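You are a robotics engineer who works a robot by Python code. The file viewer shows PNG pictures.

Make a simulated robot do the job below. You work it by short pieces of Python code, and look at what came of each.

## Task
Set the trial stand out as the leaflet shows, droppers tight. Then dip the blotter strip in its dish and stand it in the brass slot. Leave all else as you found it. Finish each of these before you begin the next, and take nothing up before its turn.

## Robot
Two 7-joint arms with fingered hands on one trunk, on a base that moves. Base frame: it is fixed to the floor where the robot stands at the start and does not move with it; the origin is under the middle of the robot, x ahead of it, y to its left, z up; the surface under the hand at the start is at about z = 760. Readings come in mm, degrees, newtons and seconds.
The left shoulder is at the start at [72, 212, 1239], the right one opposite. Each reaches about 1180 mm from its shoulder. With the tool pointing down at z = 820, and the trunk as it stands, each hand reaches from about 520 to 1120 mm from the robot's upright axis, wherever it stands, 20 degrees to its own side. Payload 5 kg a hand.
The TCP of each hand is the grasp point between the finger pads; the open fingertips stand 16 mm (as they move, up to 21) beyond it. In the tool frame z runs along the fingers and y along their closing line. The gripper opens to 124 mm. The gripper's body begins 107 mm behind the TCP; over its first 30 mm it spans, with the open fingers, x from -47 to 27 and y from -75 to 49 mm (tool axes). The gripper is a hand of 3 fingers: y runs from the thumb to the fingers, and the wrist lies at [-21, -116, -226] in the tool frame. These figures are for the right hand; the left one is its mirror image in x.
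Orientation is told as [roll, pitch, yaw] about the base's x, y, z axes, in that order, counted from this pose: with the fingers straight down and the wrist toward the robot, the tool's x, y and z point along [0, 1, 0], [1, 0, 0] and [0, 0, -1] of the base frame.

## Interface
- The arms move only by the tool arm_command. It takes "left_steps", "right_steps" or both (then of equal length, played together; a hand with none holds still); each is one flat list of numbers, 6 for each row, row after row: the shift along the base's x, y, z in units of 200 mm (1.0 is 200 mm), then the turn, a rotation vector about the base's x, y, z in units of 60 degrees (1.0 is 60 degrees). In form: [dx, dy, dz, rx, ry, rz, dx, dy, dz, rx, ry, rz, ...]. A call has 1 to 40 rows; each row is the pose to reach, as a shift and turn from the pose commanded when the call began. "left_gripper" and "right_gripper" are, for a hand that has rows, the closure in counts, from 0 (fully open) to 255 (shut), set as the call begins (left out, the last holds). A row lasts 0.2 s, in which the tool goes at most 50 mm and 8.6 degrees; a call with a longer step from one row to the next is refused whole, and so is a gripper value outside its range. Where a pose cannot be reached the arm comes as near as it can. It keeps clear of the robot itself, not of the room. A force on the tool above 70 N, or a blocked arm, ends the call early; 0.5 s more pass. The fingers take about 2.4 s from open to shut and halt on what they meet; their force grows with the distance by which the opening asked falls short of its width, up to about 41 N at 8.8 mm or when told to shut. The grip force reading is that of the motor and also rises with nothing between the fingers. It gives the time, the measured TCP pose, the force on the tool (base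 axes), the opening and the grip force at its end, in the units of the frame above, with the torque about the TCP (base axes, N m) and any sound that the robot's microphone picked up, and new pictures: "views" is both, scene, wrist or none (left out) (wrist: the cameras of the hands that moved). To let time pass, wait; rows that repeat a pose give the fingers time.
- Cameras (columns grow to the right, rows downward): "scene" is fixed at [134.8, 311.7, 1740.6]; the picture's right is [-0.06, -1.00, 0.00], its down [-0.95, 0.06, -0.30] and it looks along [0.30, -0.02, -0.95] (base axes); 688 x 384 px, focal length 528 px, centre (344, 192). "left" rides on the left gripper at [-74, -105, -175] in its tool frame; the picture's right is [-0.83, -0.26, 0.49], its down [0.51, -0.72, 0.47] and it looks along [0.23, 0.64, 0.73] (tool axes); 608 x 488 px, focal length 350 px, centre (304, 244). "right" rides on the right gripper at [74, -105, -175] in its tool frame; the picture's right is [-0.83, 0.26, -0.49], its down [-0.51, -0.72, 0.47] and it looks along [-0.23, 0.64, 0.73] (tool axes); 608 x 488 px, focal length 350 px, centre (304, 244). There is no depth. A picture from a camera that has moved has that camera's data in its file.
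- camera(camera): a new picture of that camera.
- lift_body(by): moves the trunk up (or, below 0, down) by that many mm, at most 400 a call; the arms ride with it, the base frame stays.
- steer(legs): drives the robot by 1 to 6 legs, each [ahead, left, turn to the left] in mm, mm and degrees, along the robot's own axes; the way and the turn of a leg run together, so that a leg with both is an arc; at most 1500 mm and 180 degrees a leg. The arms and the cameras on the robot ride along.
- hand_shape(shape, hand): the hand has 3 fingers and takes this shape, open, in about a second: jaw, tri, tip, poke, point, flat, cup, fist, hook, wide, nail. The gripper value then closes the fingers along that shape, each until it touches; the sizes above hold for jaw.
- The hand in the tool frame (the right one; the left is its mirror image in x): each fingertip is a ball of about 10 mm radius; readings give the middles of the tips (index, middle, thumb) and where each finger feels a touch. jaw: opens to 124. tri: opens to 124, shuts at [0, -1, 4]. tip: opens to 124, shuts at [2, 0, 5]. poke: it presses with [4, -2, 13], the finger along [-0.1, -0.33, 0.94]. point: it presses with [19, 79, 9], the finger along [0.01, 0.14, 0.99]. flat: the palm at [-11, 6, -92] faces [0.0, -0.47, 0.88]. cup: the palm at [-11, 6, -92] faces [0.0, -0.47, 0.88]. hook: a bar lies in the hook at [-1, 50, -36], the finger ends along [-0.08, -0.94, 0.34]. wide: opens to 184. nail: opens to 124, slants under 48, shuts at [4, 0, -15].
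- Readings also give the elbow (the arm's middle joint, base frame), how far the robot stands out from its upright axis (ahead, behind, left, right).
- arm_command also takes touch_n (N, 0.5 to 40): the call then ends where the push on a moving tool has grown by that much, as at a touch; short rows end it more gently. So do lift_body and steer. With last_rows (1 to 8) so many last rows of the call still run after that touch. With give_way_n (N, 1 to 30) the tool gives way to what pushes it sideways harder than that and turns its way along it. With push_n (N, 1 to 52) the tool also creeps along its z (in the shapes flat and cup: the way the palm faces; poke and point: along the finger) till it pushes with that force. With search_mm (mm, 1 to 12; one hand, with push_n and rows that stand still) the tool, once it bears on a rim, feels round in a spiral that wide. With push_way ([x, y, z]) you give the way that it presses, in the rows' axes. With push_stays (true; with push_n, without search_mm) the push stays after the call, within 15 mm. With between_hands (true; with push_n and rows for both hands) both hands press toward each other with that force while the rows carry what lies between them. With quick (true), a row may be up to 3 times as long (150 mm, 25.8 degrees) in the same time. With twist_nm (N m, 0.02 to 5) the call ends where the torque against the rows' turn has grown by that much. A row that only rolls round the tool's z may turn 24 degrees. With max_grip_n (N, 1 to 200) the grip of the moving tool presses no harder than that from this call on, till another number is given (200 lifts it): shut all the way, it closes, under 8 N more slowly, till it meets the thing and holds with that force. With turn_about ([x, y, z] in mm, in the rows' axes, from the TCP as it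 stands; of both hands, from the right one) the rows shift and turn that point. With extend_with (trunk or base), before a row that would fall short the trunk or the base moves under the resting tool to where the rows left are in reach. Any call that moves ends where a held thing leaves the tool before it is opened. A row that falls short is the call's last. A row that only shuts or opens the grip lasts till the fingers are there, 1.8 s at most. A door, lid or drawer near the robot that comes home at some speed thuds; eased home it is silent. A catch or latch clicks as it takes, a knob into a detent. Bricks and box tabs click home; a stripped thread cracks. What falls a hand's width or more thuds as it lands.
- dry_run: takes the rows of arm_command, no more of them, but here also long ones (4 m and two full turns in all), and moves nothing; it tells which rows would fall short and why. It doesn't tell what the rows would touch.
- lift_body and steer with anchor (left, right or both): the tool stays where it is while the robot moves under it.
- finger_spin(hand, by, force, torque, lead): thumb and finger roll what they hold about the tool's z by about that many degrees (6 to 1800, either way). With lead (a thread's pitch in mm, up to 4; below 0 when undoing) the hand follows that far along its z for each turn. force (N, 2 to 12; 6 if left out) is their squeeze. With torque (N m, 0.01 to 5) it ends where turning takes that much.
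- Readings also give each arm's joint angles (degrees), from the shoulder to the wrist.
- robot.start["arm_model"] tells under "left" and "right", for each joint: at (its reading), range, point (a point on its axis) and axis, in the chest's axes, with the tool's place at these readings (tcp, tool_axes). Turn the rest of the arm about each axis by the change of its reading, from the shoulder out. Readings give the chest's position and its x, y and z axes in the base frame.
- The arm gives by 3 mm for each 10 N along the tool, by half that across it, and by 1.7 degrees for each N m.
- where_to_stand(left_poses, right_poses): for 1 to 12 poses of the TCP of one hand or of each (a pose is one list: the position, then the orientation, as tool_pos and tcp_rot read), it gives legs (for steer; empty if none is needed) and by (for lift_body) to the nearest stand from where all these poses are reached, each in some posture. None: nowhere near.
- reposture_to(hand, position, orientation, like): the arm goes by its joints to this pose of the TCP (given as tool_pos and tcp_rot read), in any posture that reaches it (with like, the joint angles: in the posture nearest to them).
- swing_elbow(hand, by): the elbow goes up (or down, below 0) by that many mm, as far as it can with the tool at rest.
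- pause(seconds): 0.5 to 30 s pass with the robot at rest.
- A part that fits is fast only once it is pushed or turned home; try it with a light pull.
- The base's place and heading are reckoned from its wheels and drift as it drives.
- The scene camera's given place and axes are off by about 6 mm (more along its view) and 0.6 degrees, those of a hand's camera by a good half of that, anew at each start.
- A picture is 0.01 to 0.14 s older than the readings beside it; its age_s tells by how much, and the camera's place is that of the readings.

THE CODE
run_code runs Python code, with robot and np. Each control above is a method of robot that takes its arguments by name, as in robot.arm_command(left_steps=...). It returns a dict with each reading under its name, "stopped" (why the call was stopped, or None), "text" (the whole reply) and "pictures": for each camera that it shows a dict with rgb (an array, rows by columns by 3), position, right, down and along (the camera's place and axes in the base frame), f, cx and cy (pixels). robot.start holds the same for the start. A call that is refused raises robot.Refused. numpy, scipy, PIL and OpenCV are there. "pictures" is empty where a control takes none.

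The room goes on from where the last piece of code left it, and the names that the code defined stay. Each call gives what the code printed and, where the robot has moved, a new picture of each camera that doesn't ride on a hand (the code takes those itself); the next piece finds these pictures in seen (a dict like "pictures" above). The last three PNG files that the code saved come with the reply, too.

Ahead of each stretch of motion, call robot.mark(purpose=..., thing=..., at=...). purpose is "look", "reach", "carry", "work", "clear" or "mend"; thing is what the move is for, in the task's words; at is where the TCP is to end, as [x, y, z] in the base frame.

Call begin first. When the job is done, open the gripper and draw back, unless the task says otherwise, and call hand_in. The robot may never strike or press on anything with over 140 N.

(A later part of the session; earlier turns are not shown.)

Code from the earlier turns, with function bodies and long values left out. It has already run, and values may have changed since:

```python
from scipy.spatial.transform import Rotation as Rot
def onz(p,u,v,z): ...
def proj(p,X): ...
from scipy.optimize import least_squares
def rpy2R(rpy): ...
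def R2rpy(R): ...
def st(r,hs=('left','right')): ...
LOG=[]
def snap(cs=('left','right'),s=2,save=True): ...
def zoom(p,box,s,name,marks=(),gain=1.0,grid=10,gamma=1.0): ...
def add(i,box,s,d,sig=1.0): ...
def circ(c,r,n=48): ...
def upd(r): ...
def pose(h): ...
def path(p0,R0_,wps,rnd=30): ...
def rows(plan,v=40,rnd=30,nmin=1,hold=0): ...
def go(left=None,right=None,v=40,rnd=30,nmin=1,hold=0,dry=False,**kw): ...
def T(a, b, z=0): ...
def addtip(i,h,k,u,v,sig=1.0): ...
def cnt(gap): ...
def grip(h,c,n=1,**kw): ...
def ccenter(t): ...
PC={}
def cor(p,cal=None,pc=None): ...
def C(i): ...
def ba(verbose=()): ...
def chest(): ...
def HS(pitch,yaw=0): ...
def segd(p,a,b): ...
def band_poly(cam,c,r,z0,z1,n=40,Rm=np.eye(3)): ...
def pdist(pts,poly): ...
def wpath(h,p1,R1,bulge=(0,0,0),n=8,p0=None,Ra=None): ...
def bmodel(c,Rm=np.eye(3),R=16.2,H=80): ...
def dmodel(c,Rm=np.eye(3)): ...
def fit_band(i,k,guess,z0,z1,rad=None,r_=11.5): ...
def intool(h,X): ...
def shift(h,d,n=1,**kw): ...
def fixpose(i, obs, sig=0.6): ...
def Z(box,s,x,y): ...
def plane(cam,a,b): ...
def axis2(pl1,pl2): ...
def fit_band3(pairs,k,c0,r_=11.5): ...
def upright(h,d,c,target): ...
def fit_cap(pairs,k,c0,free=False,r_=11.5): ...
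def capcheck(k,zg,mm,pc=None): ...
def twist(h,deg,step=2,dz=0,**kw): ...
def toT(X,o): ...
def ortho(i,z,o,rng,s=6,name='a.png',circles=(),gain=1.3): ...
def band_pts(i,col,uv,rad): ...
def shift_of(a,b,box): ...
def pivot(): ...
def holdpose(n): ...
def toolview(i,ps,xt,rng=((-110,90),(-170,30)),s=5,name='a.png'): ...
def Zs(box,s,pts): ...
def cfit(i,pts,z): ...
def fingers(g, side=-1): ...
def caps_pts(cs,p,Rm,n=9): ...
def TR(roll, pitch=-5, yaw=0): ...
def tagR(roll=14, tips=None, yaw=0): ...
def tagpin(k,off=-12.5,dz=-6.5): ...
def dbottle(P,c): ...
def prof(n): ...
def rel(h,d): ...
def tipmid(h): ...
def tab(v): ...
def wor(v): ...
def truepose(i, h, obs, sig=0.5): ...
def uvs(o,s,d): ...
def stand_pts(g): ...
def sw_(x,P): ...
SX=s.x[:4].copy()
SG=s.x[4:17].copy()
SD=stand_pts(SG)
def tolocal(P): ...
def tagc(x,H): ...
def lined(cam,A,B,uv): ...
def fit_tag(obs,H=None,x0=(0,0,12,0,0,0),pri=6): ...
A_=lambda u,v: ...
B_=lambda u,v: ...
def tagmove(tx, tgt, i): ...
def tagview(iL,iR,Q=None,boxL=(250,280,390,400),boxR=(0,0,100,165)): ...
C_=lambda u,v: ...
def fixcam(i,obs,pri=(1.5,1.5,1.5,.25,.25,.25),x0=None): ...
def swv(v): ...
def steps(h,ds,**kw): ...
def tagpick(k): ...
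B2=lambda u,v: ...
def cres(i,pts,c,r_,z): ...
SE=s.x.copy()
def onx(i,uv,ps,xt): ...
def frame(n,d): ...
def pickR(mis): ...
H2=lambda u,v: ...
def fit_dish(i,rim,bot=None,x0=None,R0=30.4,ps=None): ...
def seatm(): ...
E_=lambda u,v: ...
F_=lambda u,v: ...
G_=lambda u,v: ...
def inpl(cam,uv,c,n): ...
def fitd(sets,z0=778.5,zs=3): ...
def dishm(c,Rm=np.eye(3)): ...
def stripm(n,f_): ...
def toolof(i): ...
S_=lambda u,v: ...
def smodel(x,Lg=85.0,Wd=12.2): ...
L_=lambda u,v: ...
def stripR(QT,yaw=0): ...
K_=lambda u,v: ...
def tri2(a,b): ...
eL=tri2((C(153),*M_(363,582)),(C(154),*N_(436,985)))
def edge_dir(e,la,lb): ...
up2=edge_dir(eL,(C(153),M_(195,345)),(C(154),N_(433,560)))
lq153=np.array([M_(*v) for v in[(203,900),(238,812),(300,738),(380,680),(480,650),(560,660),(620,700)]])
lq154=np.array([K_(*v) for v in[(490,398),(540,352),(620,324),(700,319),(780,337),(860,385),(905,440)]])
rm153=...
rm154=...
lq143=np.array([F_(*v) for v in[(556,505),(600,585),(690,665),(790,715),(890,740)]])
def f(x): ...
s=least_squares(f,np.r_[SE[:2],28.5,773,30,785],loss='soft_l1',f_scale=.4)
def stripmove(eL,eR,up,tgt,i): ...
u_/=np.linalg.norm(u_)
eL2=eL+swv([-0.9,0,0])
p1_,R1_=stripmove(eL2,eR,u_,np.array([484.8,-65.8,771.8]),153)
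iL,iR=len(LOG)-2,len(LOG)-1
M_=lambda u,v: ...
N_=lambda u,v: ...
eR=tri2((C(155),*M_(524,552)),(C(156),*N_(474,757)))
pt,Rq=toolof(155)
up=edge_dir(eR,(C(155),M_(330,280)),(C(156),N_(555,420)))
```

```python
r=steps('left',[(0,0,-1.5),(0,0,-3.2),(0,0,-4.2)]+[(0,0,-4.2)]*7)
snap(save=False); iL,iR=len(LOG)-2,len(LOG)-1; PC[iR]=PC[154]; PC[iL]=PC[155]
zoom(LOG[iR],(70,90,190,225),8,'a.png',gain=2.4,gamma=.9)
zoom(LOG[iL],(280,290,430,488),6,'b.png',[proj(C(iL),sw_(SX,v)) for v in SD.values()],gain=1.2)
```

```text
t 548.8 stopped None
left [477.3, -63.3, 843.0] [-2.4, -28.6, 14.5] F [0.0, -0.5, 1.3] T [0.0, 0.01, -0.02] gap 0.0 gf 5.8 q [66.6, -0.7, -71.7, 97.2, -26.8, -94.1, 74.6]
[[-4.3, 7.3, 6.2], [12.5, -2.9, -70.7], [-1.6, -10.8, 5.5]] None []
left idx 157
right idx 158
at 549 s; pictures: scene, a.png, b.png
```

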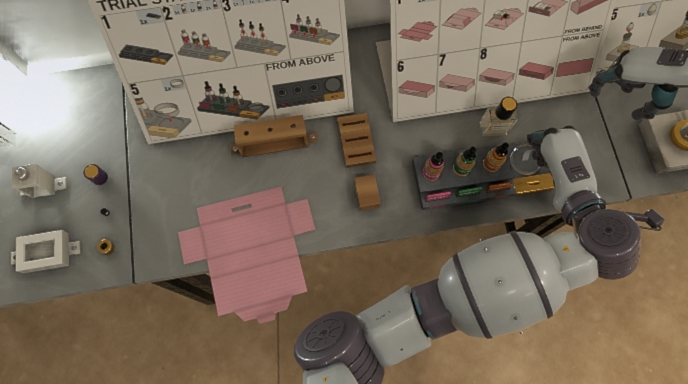

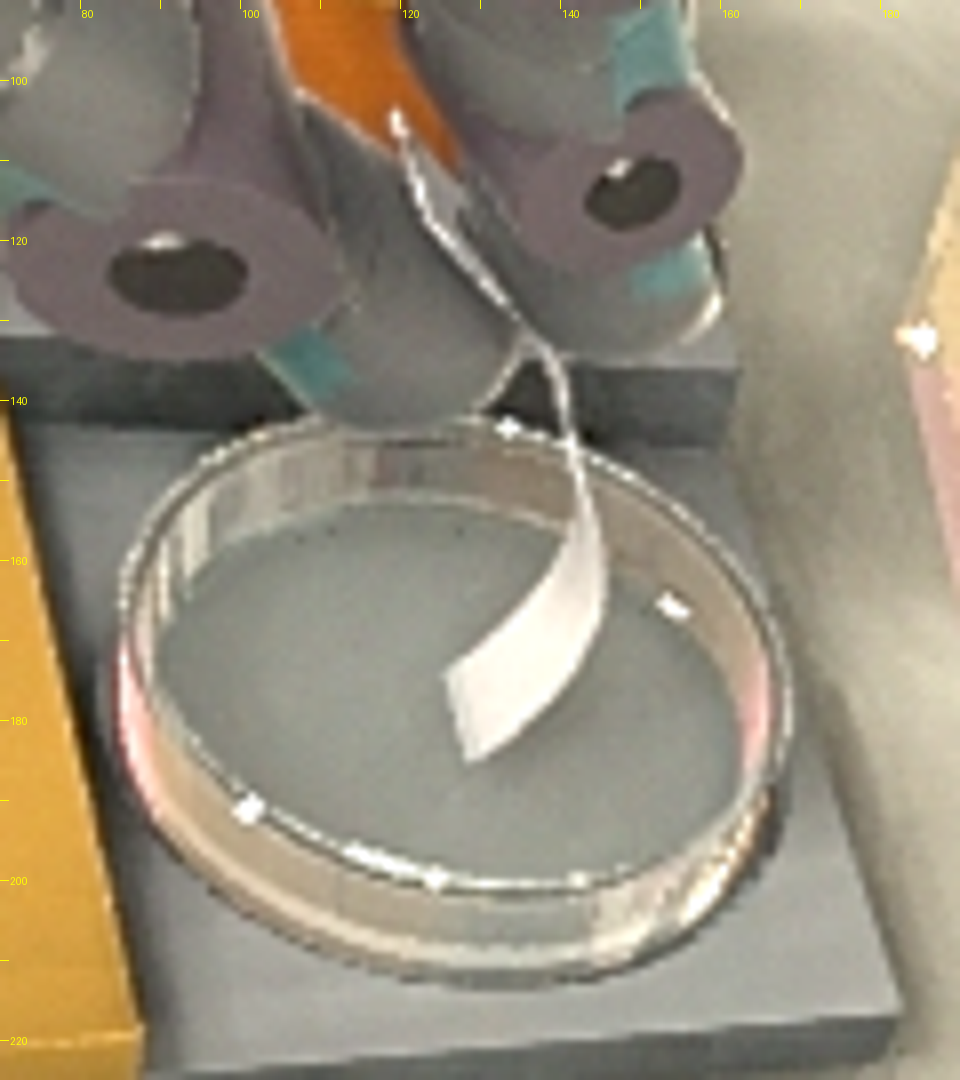

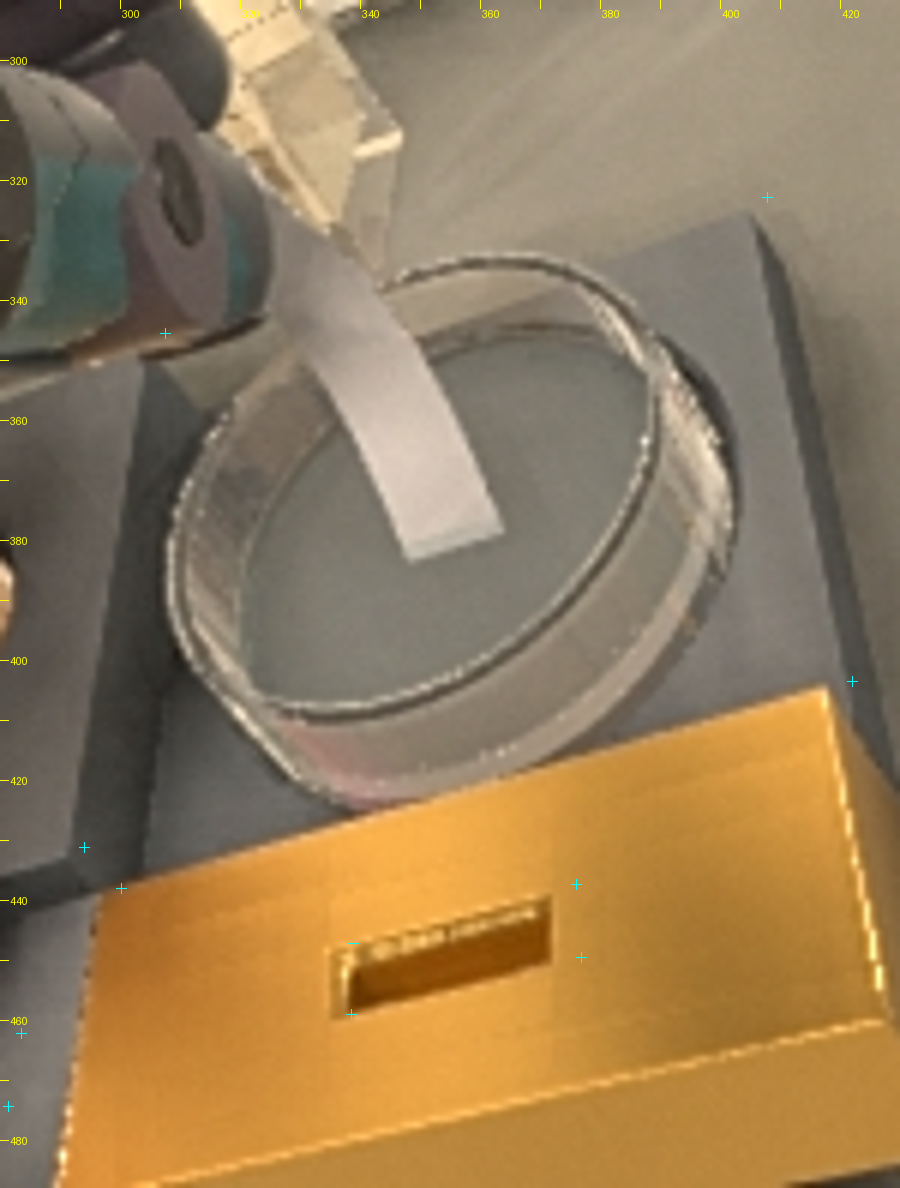

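```python
QS=sw_(SX,np.array([SG[6],SG[7],0])); print(QS)
p,Rm=pose('left'); offE=np.array([5.5,-1.5,-74.1])
hv=QS+[0,0,8]-offE
robot.mark(purpose='carry',thing='blotter strip',at=[float(v) for v in QS+[0,0,-12]-offE])
r=go(left=[(p+[0,0,29],Rm),(hv+[6,0,9],Rm),(hv,Rm)],v=12,rnd=10)
snap(save=False); iL,iR=len(LOG)-2,len(LOG)-1; PC[iR]=PC[154]; PC[iL]=PC[155]
zoom(LOG[iR],(10,60,130,210),8,'a.png',[proj(C(iR),sw_(SX,v)) for v in SD.values()],gain=2.4,gamma=.9)
zoom(LOG[iL],(280,290,430,460),7,'b.png',[proj(C(iL),sw_(SX,v)) for v in SD.values()],gain=1.2)
```

```text
[433.25 -71.63 779.61]
t 551.8 stopped None
left [429.8, -70.3, 862.7] [-2.3, -28.8, 14.5] F [-0.4, -0.3, -0.7] T [0.03, -0.01, 0.02] gap 0.0 gf 6.6 q [65.2, -0.7, -73.6, 103.5, -28.6, -100.1, 73.3]
left idx 159
right idx 160
at 552 s; pictures: scene, a.png, b.png
```

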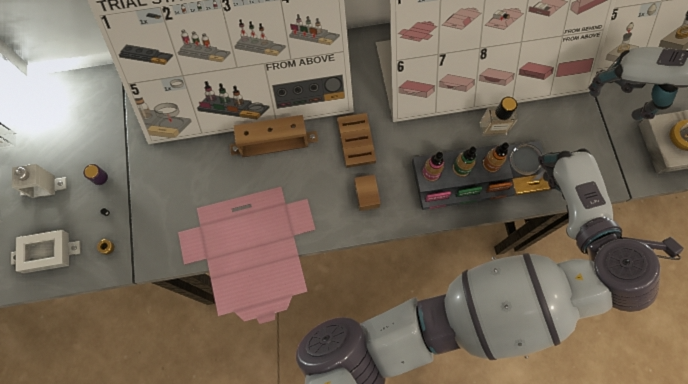

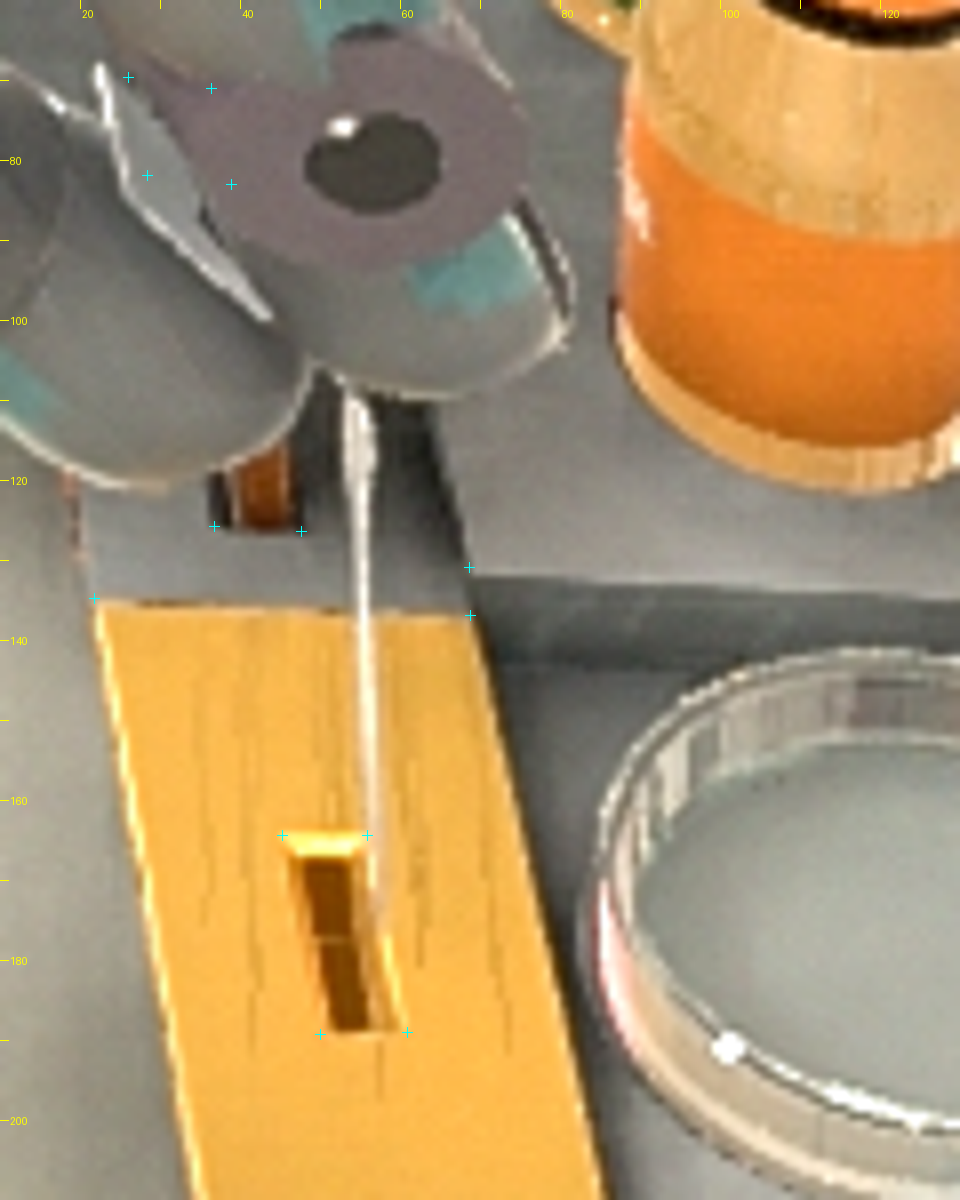

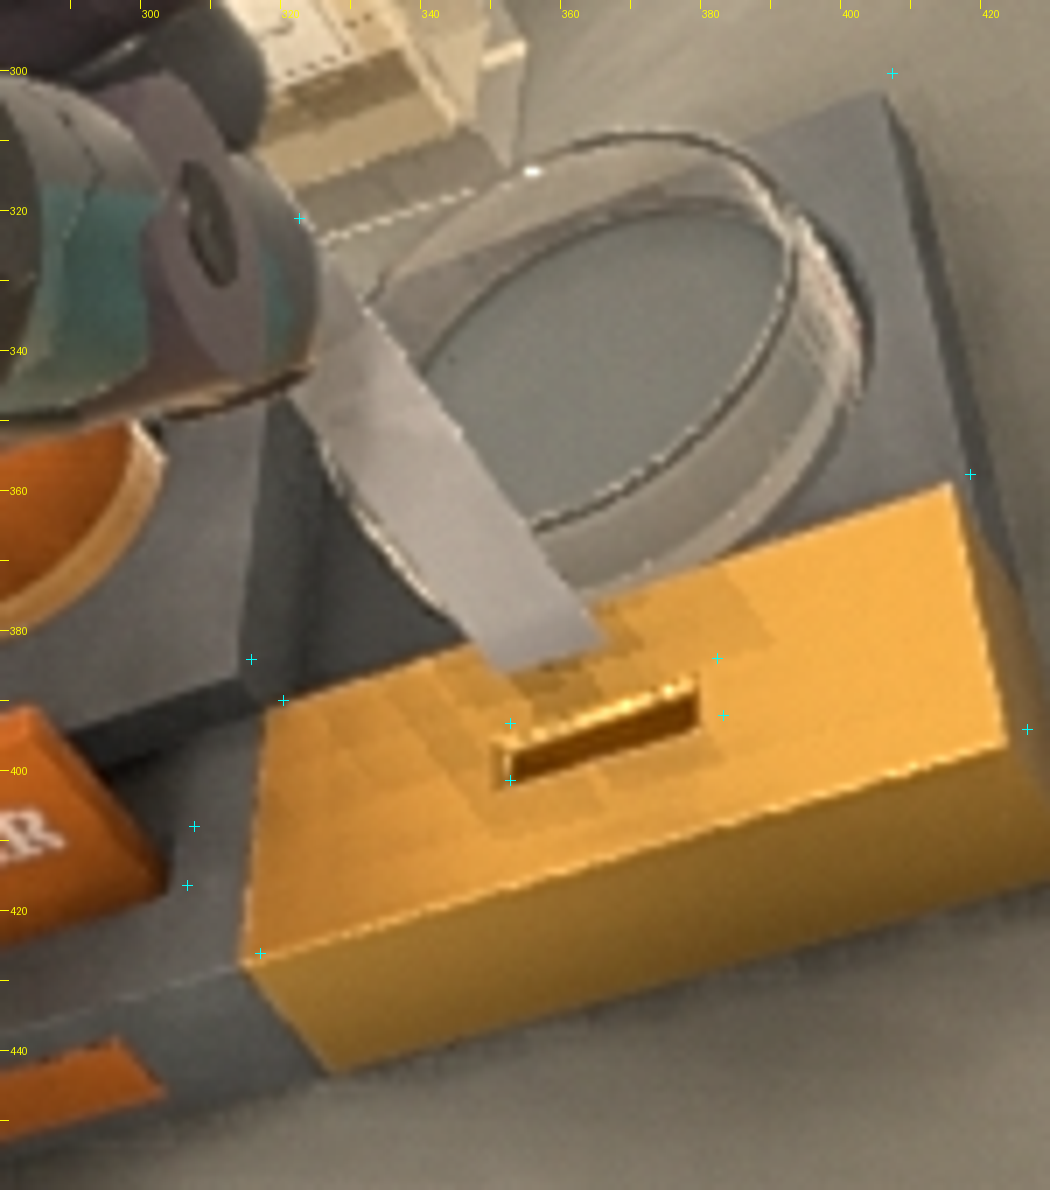

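```python
M_=lambda u,v:Zs((280,290),7,[(u,v)])[0]; N_=lambda u,v:Zs((10,60),8,[(u,v)])[0]
fixcam(159,dict(bBR=M_(951,481),pBR=M_(881,89),bBL=M_(268,711),uFR=M_(237,677),qBL=M_(490,738),qBR=M_(698,672),qFR=M_(702,726),qFL=M_(492,794),bFR=M_(1008,745),bFL=M_(240,963)))
fixcam(160,dict(bFL=N_(95,602),bBL=N_(472,617),qFL=N_(282,832),qBL=N_(366,833),qBR=N_(408,1032),qFR=N_(321,1033),uFR=N_(470,573)),pri=(.5,.5,.5,.05,.05,.05),x0=PC[154])
def loc(v): return tolocal(v)-[SG[6],SG[7],0]
def smod(x,Wd=12.3):
    Rq=Rot.from_euler('xyz',x[3:6],degrees=True); o=np.array([SG[6],SG[7],0])+x[:3]
    return {a+b:sw_(SX,o+Rq.apply([0,v,u])) for a,u in(('E',0),('T',50)) for b,v in(('L',Wd/2),('R',-Wd/2))}
def fit_strip(obs,x0=(0,0,8,0,0,0)):
    def f(x):
        Q=smod(x); res=[]
        for i,k,uv,sg in obs:
            if '-' in k: a,b=k.split('-'); res.append([lined(C(i),Q[a],Q[b],uv)/sg])
            else: res.append((proj(C(i),Q[k])-uv)/sg)
        return np.r_[np.concatenate(res),x[3:]/8]
    s=least_squares(f,x0,loss='soft_l1'); print('end',s.x[:3],'rot',s.x[3:],'sd',np.sqrt(np.diag(np.linalg.inv(s.jac.T@s.jac))),np.round(s.fun,1)); return s.x
sx=fit_strip([(159,'ER',M_(610,641),.5),(159,'EL',M_(498,676),.5),(159,'ER-TR',M_(372,312),.5),(159,'EL-TL',M_(320,440),.5),(160,'ER',N_(381,932),1.2),(160,'ER-TR',N_(376,700),.5),(160,'ER-TR',N_(370,520),.6),(160,'EL-TL',N_(353,520),.6)])
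pt,Rq=toolof(159); print(loc(pt), Rq.T@(smod(sx)['ER']-pt))
Q=smod(sx)
zoom(LOG[160],(30,110,90,200),12,'a.png',[proj(C(160),v) for v in Q.values()],gain=1.7)
zoom(LOG[159],(315,325,395,410),12,'b.png',[proj(C(159),v) for v in Q.values()],gain=1.25)
```

```text
159 [ 0.55 -1.24 -0.01 -0.02 -0.37  0.05] [ 0.   1.  -0.4 -0.6 -0.1  0.2 -0.3 -0.8  0.4 -0.2  0.1 -0.   0.2  0.4  0.  -0.2 -0.3 -0.1  0.2  0.3]
160 [-1.2  -1.23 -0.29 -0.07 -0.08  0.07] [-0.  -0.4 -0.2 -0.2  0.1  0.4  0.2  0.3 -0.   0.  -0.   0.2 -0.  -0.7]
end [2.4  0.17 8.13] rot [-0.71  0.76 -1.33] sd [0.56 0.4  0.64 0.7  0.8  1.38] [ 0.2 -0.  -0.2  0.  -0.   0.1  0.1 -0.   0.1 -0.1 -0.  -0.1  0.1 -0.2]
[-3.24  2.31 82.22] [ -6.32 -32.28  67.05]
at 552 s; pictures: a.png, b.png
```

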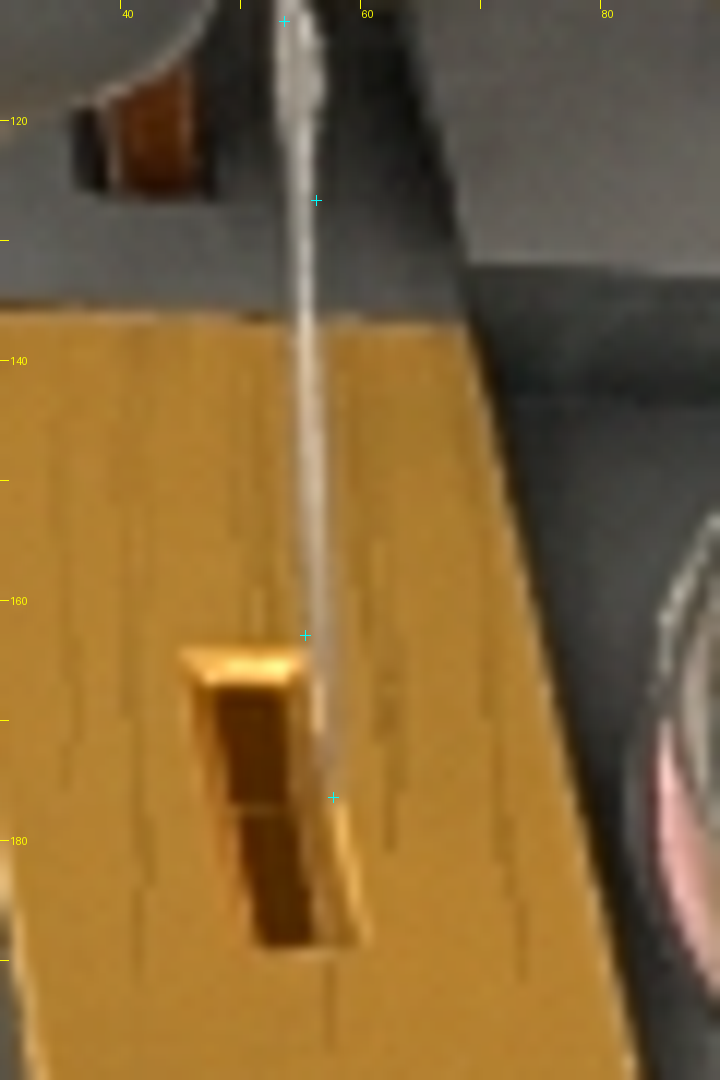

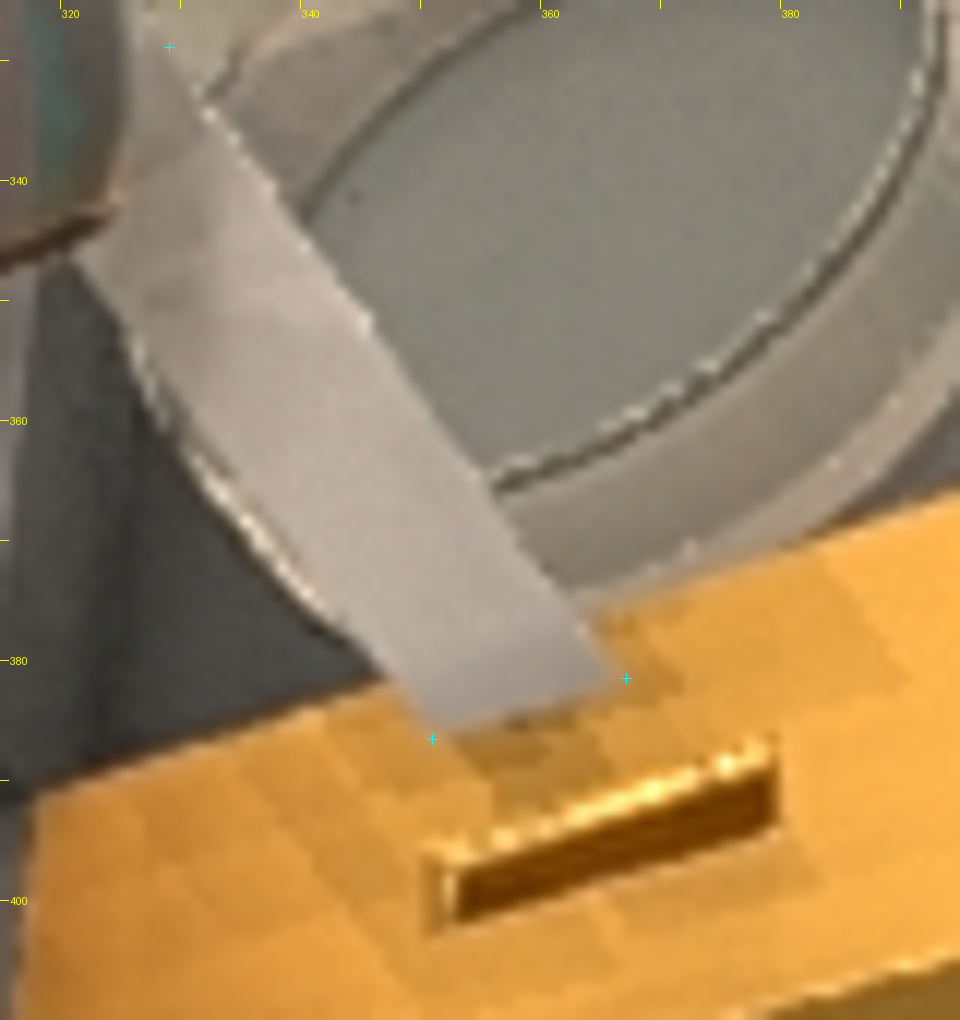

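```python
c=C(160); uv=Zs((30,110),12,[(265,810)])[0]
for z in(-8,-10,-12,-14,-16): print(z,loc(onz(c,*uv,SX[3]+z)))
print('inner top',loc(onz(c,*Zs((30,110),12,[(205,688)])[0],SX[3]-1.4)),loc(onz(c,*Zs((30,110),12,[(288,688)])[0],SX[3]-1.4)))
r=steps('left',[swv([-1.5,-0.1,-1.5]),swv([-2.4,-0.2,-4]),swv([-2.4,-0.2,-7]),swv([-2.4,-0.2,-10]),swv([-2.4,-0.2,-12.5]),swv([-2.4,-0.2,-14.5])])
snap(save=False); iL,iR=len(LOG)-2,len(LOG)-1; PC[iR]=PC[160]; PC[iL]=PC[159]
zoom(LOG[iR],(10,70,100,210),9,'a.png',gain=2.0)
zoom(LOG[iL],(280,290,430,460),7,'b.png',[proj(C(iL),sw_(SX,v)) for v in SD.values()],gain=1.2)
```

```text
-8 [-0.24  5.16 -8.  ]
-10 [ -0.12   6.63 -10.  ]
-12 [  0.     8.11 -12.  ]
-14 [  0.13   9.58 -14.  ]
-16 [  0.25  11.06 -16.  ]
inner top [-2.48  9.63 -1.4 ] [ 1.78  9.63 -1.4 ]
t 555.9 stopped None
left [425.0, -69.1, 846.2] [-2.1, -28.6, 14.5] F [-0.2, -0.3, 0.3] T [0.0, -0.02, -0.01] gap 0.0 gf 6.3 q [64.7, -0.3, -74.7, 102.8, -29.0, -99.5, 74.7]
[[-4.3, 7.3, 6.2], [12.5, -2.9, -70.7], [-1.6, -10.8, 5.5]] None []
left idx 161
right idx 162
at 556 s; pictures: scene, a.png, b.png
```

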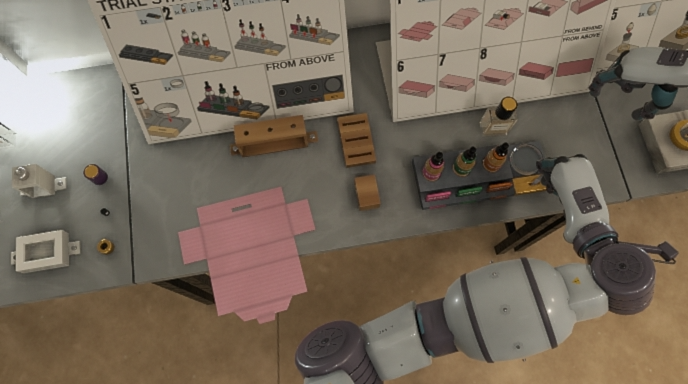

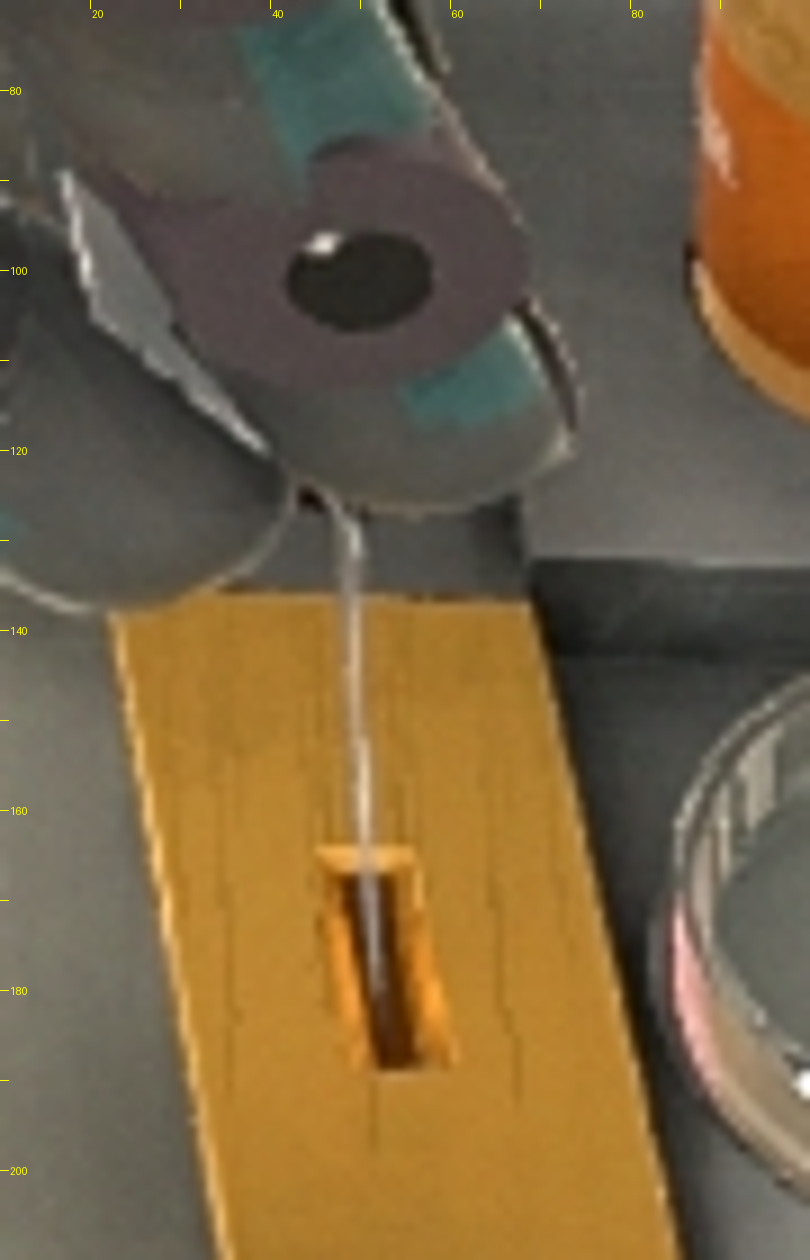

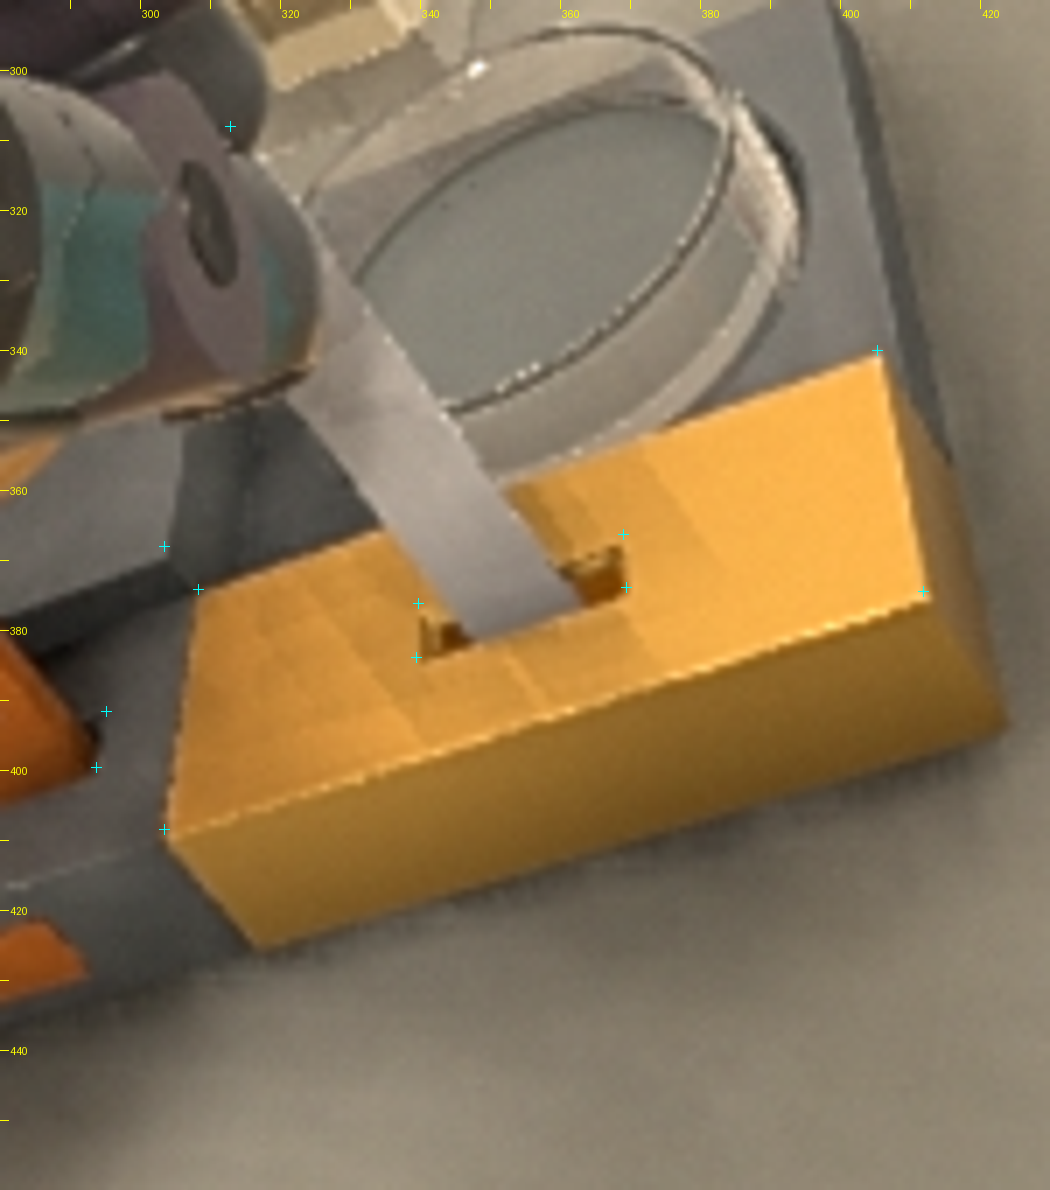

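```python
fixcam(161,dict(bBR=M_(882,352),bBL=M_(198,597),uFR=M_(168,561),qBL=M_(415,612),qBR=M_(623,540),qFR=M_(629,594),qFL=M_(416,666),bFR=M_(932,597),bFL=M_(165,838)),x0=PC[159])
pt,Rq=toolof(161); p9,R9=toolof(159); eT=R9.T@((Q['EL']+Q['ER'])/2-p9); e=pt+Rq@eT; print('end',loc(e))
dz=-13.3-loc(e)[2]; print(dz)
ta=[float(v) for v in Rq@eT]; rs=[]
for u in(0.15,0.4,0.65,0.87,1.0): rs+=[float(v) for v in np.r_[swv([-loc(e)[0]*0.5*u,0,dz*u])/200,swv([0,5.0*u,0])/60]]
r=upd(robot.arm_command(left_steps=rs,turn_about=ta)); st(r,('left',))
snap(save=False); iL,iR=len(LOG)-2,len(LOG)-1; PC[iR]=PC[160]; PC[iL]=PC[161]
zoom(LOG[iR],(10,70,100,210),9,'a.png',gain=2.0)
zoom(LOG[iL],(280,290,430,460),7,'b.png',[proj(C(iL),sw_(SX,v)) for v in SD.values()],gain=1.2)
```

```text
161 [ 1.71 -0.89 -0.31  0.1  -0.4  -0.09] [-0.2  0.4  0.  -0.  -0.5 -0.9  0.7 -0.2  0.4  0.1  0.   0.1  0.3 -0.2 -0.6  0.1 -0.   0.2]
end [-0.63  0.44 -7.27]
-6.032048356973224
t 560.0 stopped None
left [433.8, -69.2, 842.1] [-1.5, -23.4, 14.1] F [-0.9, -0.4, -0.4] T [0.02, 0.0, -0.01] gap 0.0 gf 6.7 q [64.5, -1.3, -71.4, 101.6, -24.1, -99.5, 72.3]
left idx 163
right idx 164
at 560 s; pictures: scene, a.png, b.png
```

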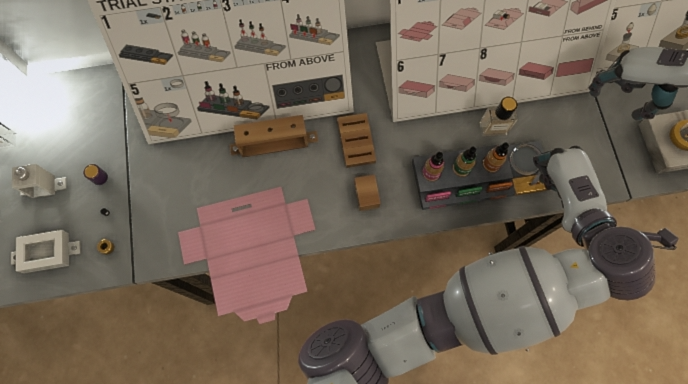

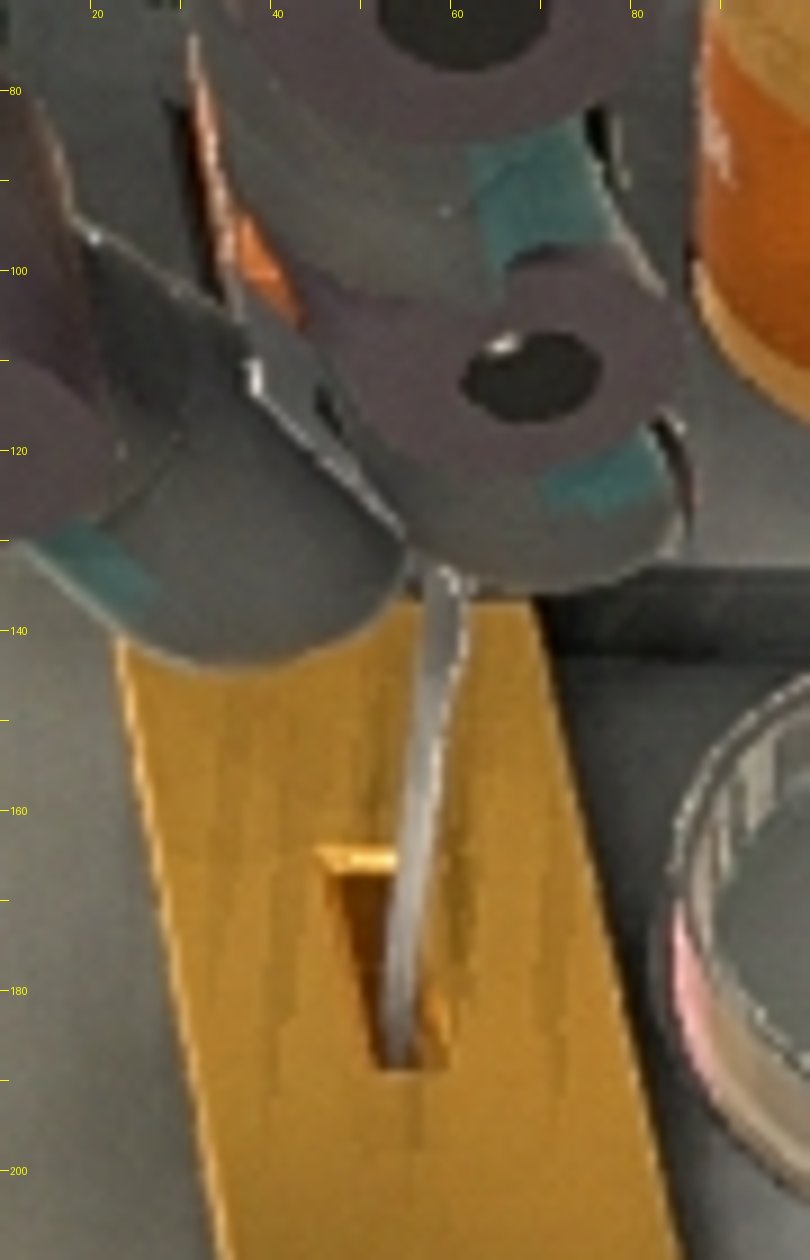

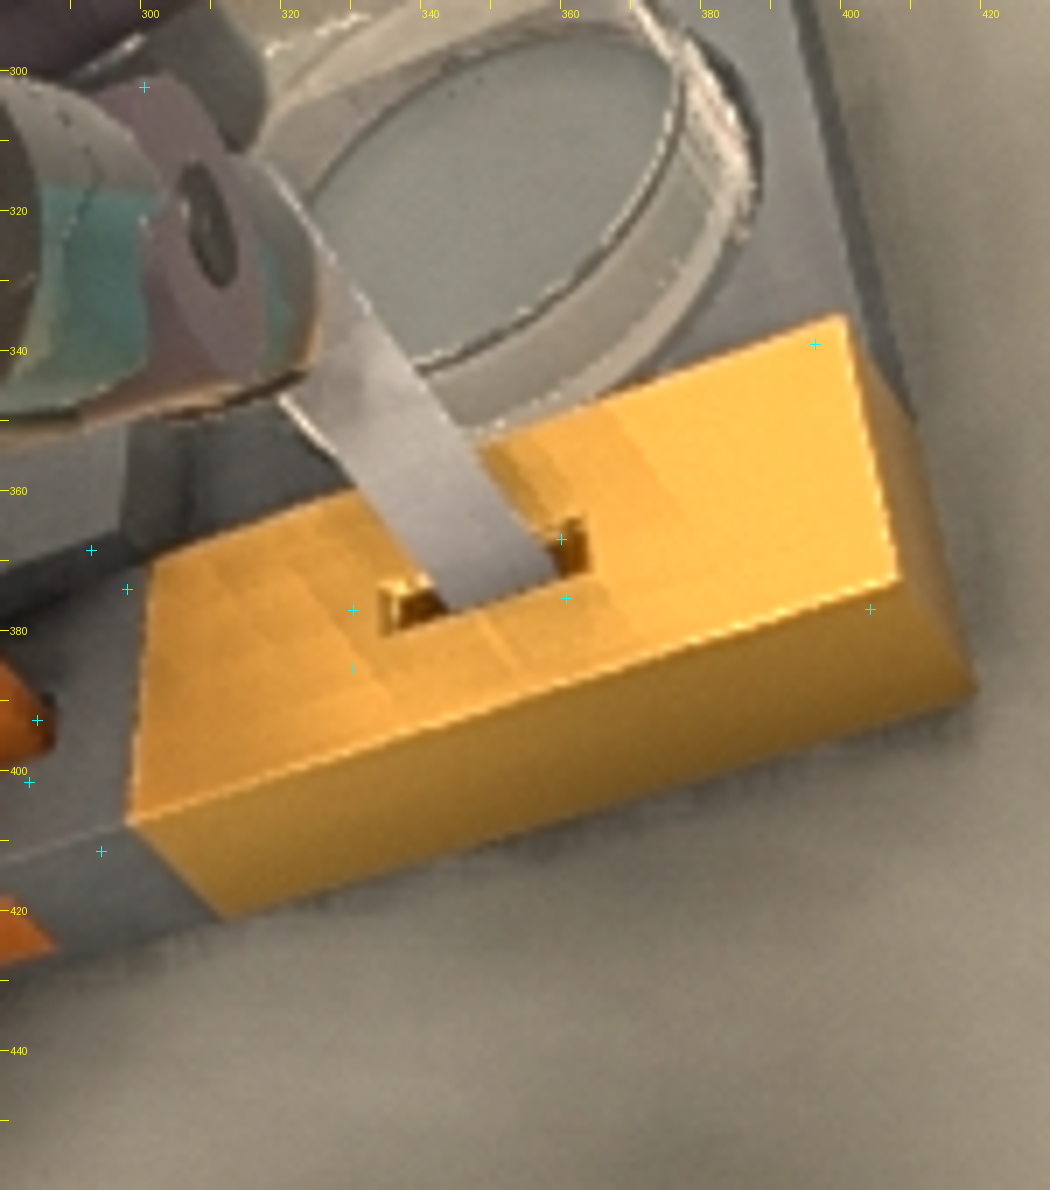

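```python
import inspect
print(pose('left'))
r=snap()
print(len(LOG))
```

```text
(array([433.8, -69.2, 842.1]), array([[-0.23,  0.89,  0.39],
       [ 0.97,  0.22,  0.07],
       [-0.02,  0.4 , -0.92]]))
left idx 165
right idx 166
167
at 564 s; pictures: left.png, right.png
```

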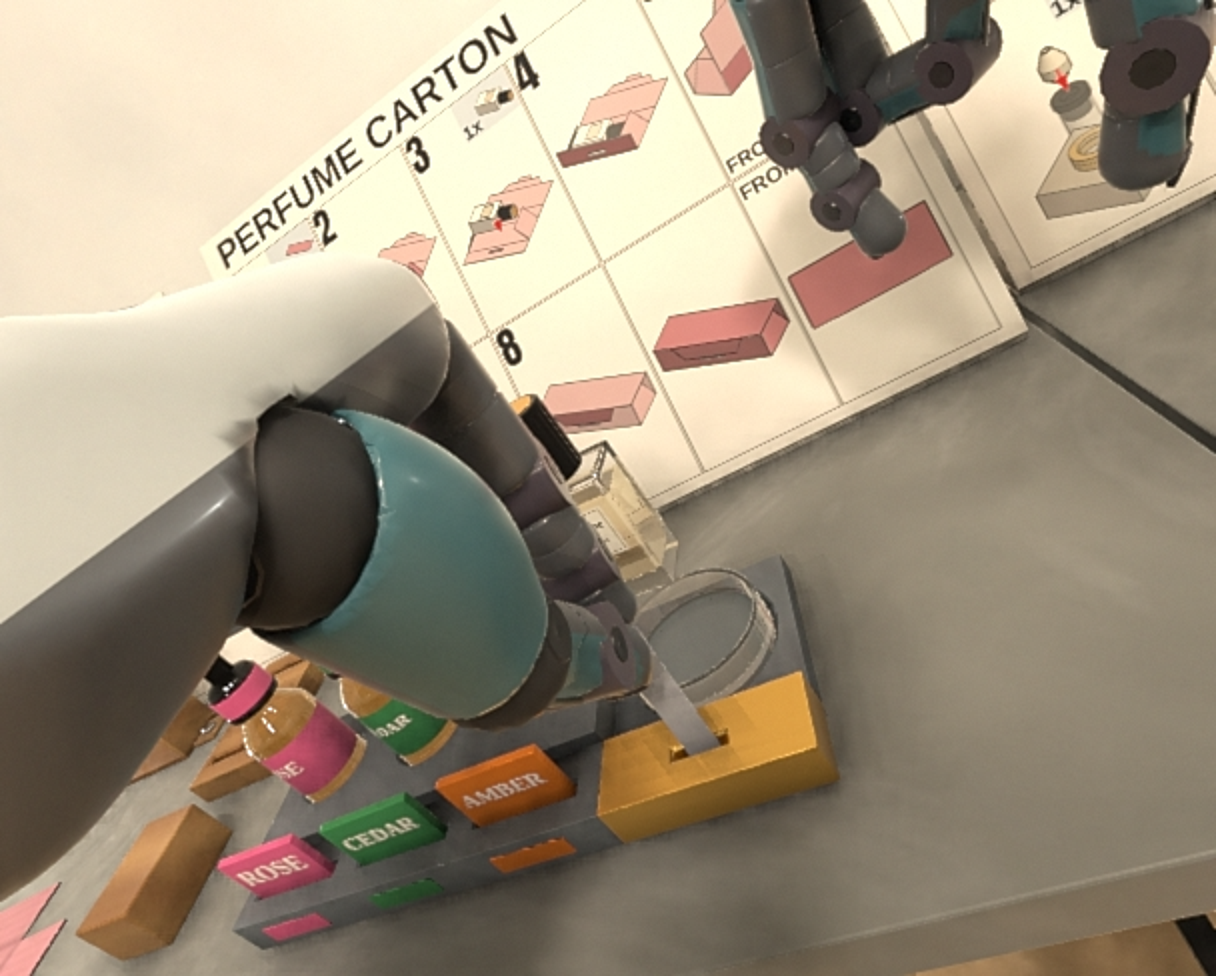

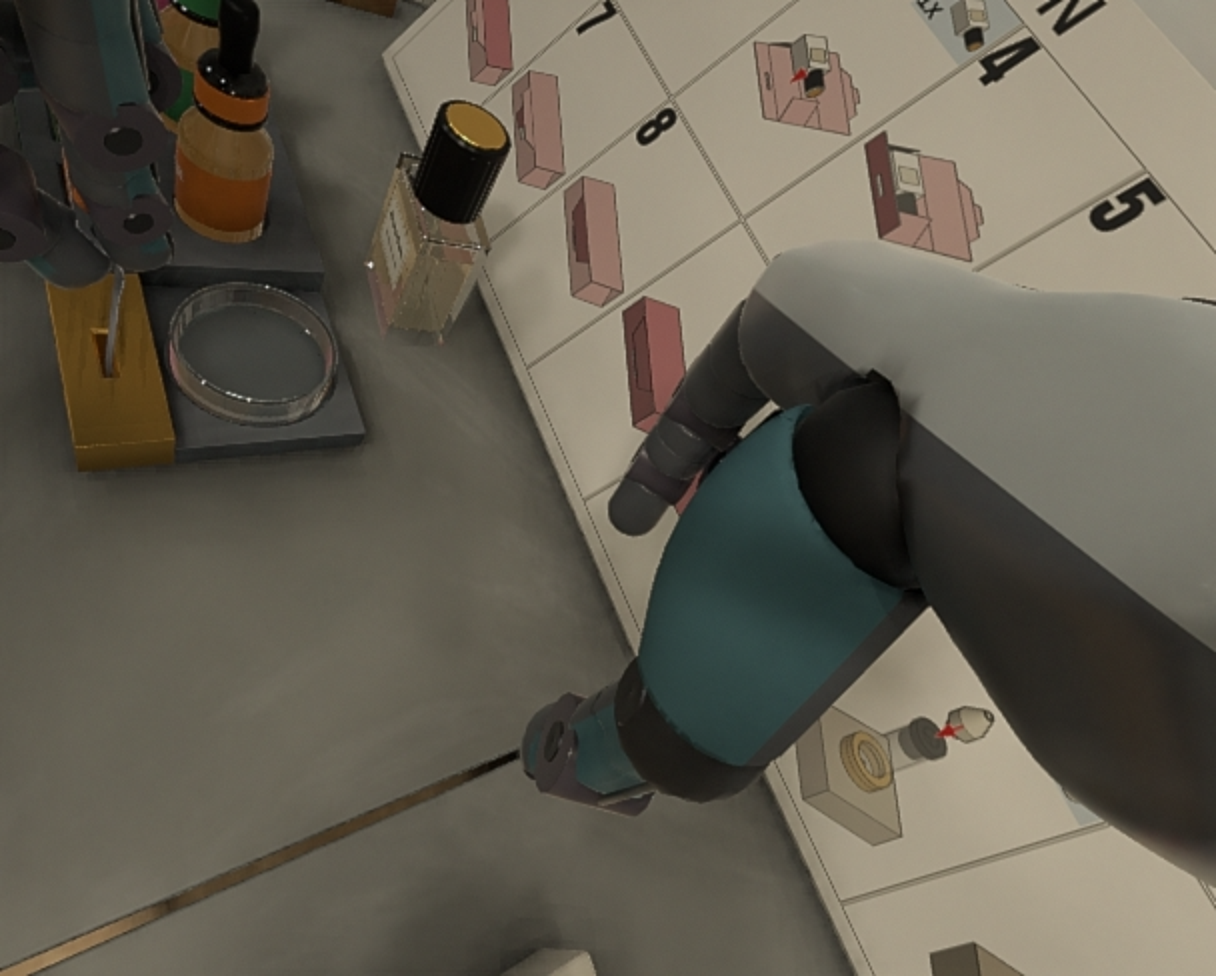

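```python
robot.mark(purpose='clear',thing='blotter strip',at=[433.8,-69.2,841.5])
r=steps('left',[(0,0,-0.6)]*4,left_gripper=cnt(40))
o=snap(save=False)
zoom(LOG[-2],(260,260,440,430),6,'a.png')
zoom(LOG[-1],(0,60,150,240),6,'b.png',gain=1.6)
```

```text
t 565.6 stopped None
left [432.8, -69.9, 840.5] [-1.6, -23.4, 14.1] F [1.1, -0.1, 0.2] T [0.0, 0.01, 0.02] gap 39.3 gf 0.0 q [64.4, -1.2, -71.4, 101.6, -24.2, -99.4, 72.4]
[[-0.3, 29.3, 4.7], [12.9, -3.8, -57.7], [-0.3, -31.8, 4.0]] None []
left idx 167
right idx 168
at 566 s; pictures: scene, a.png, b.png
```

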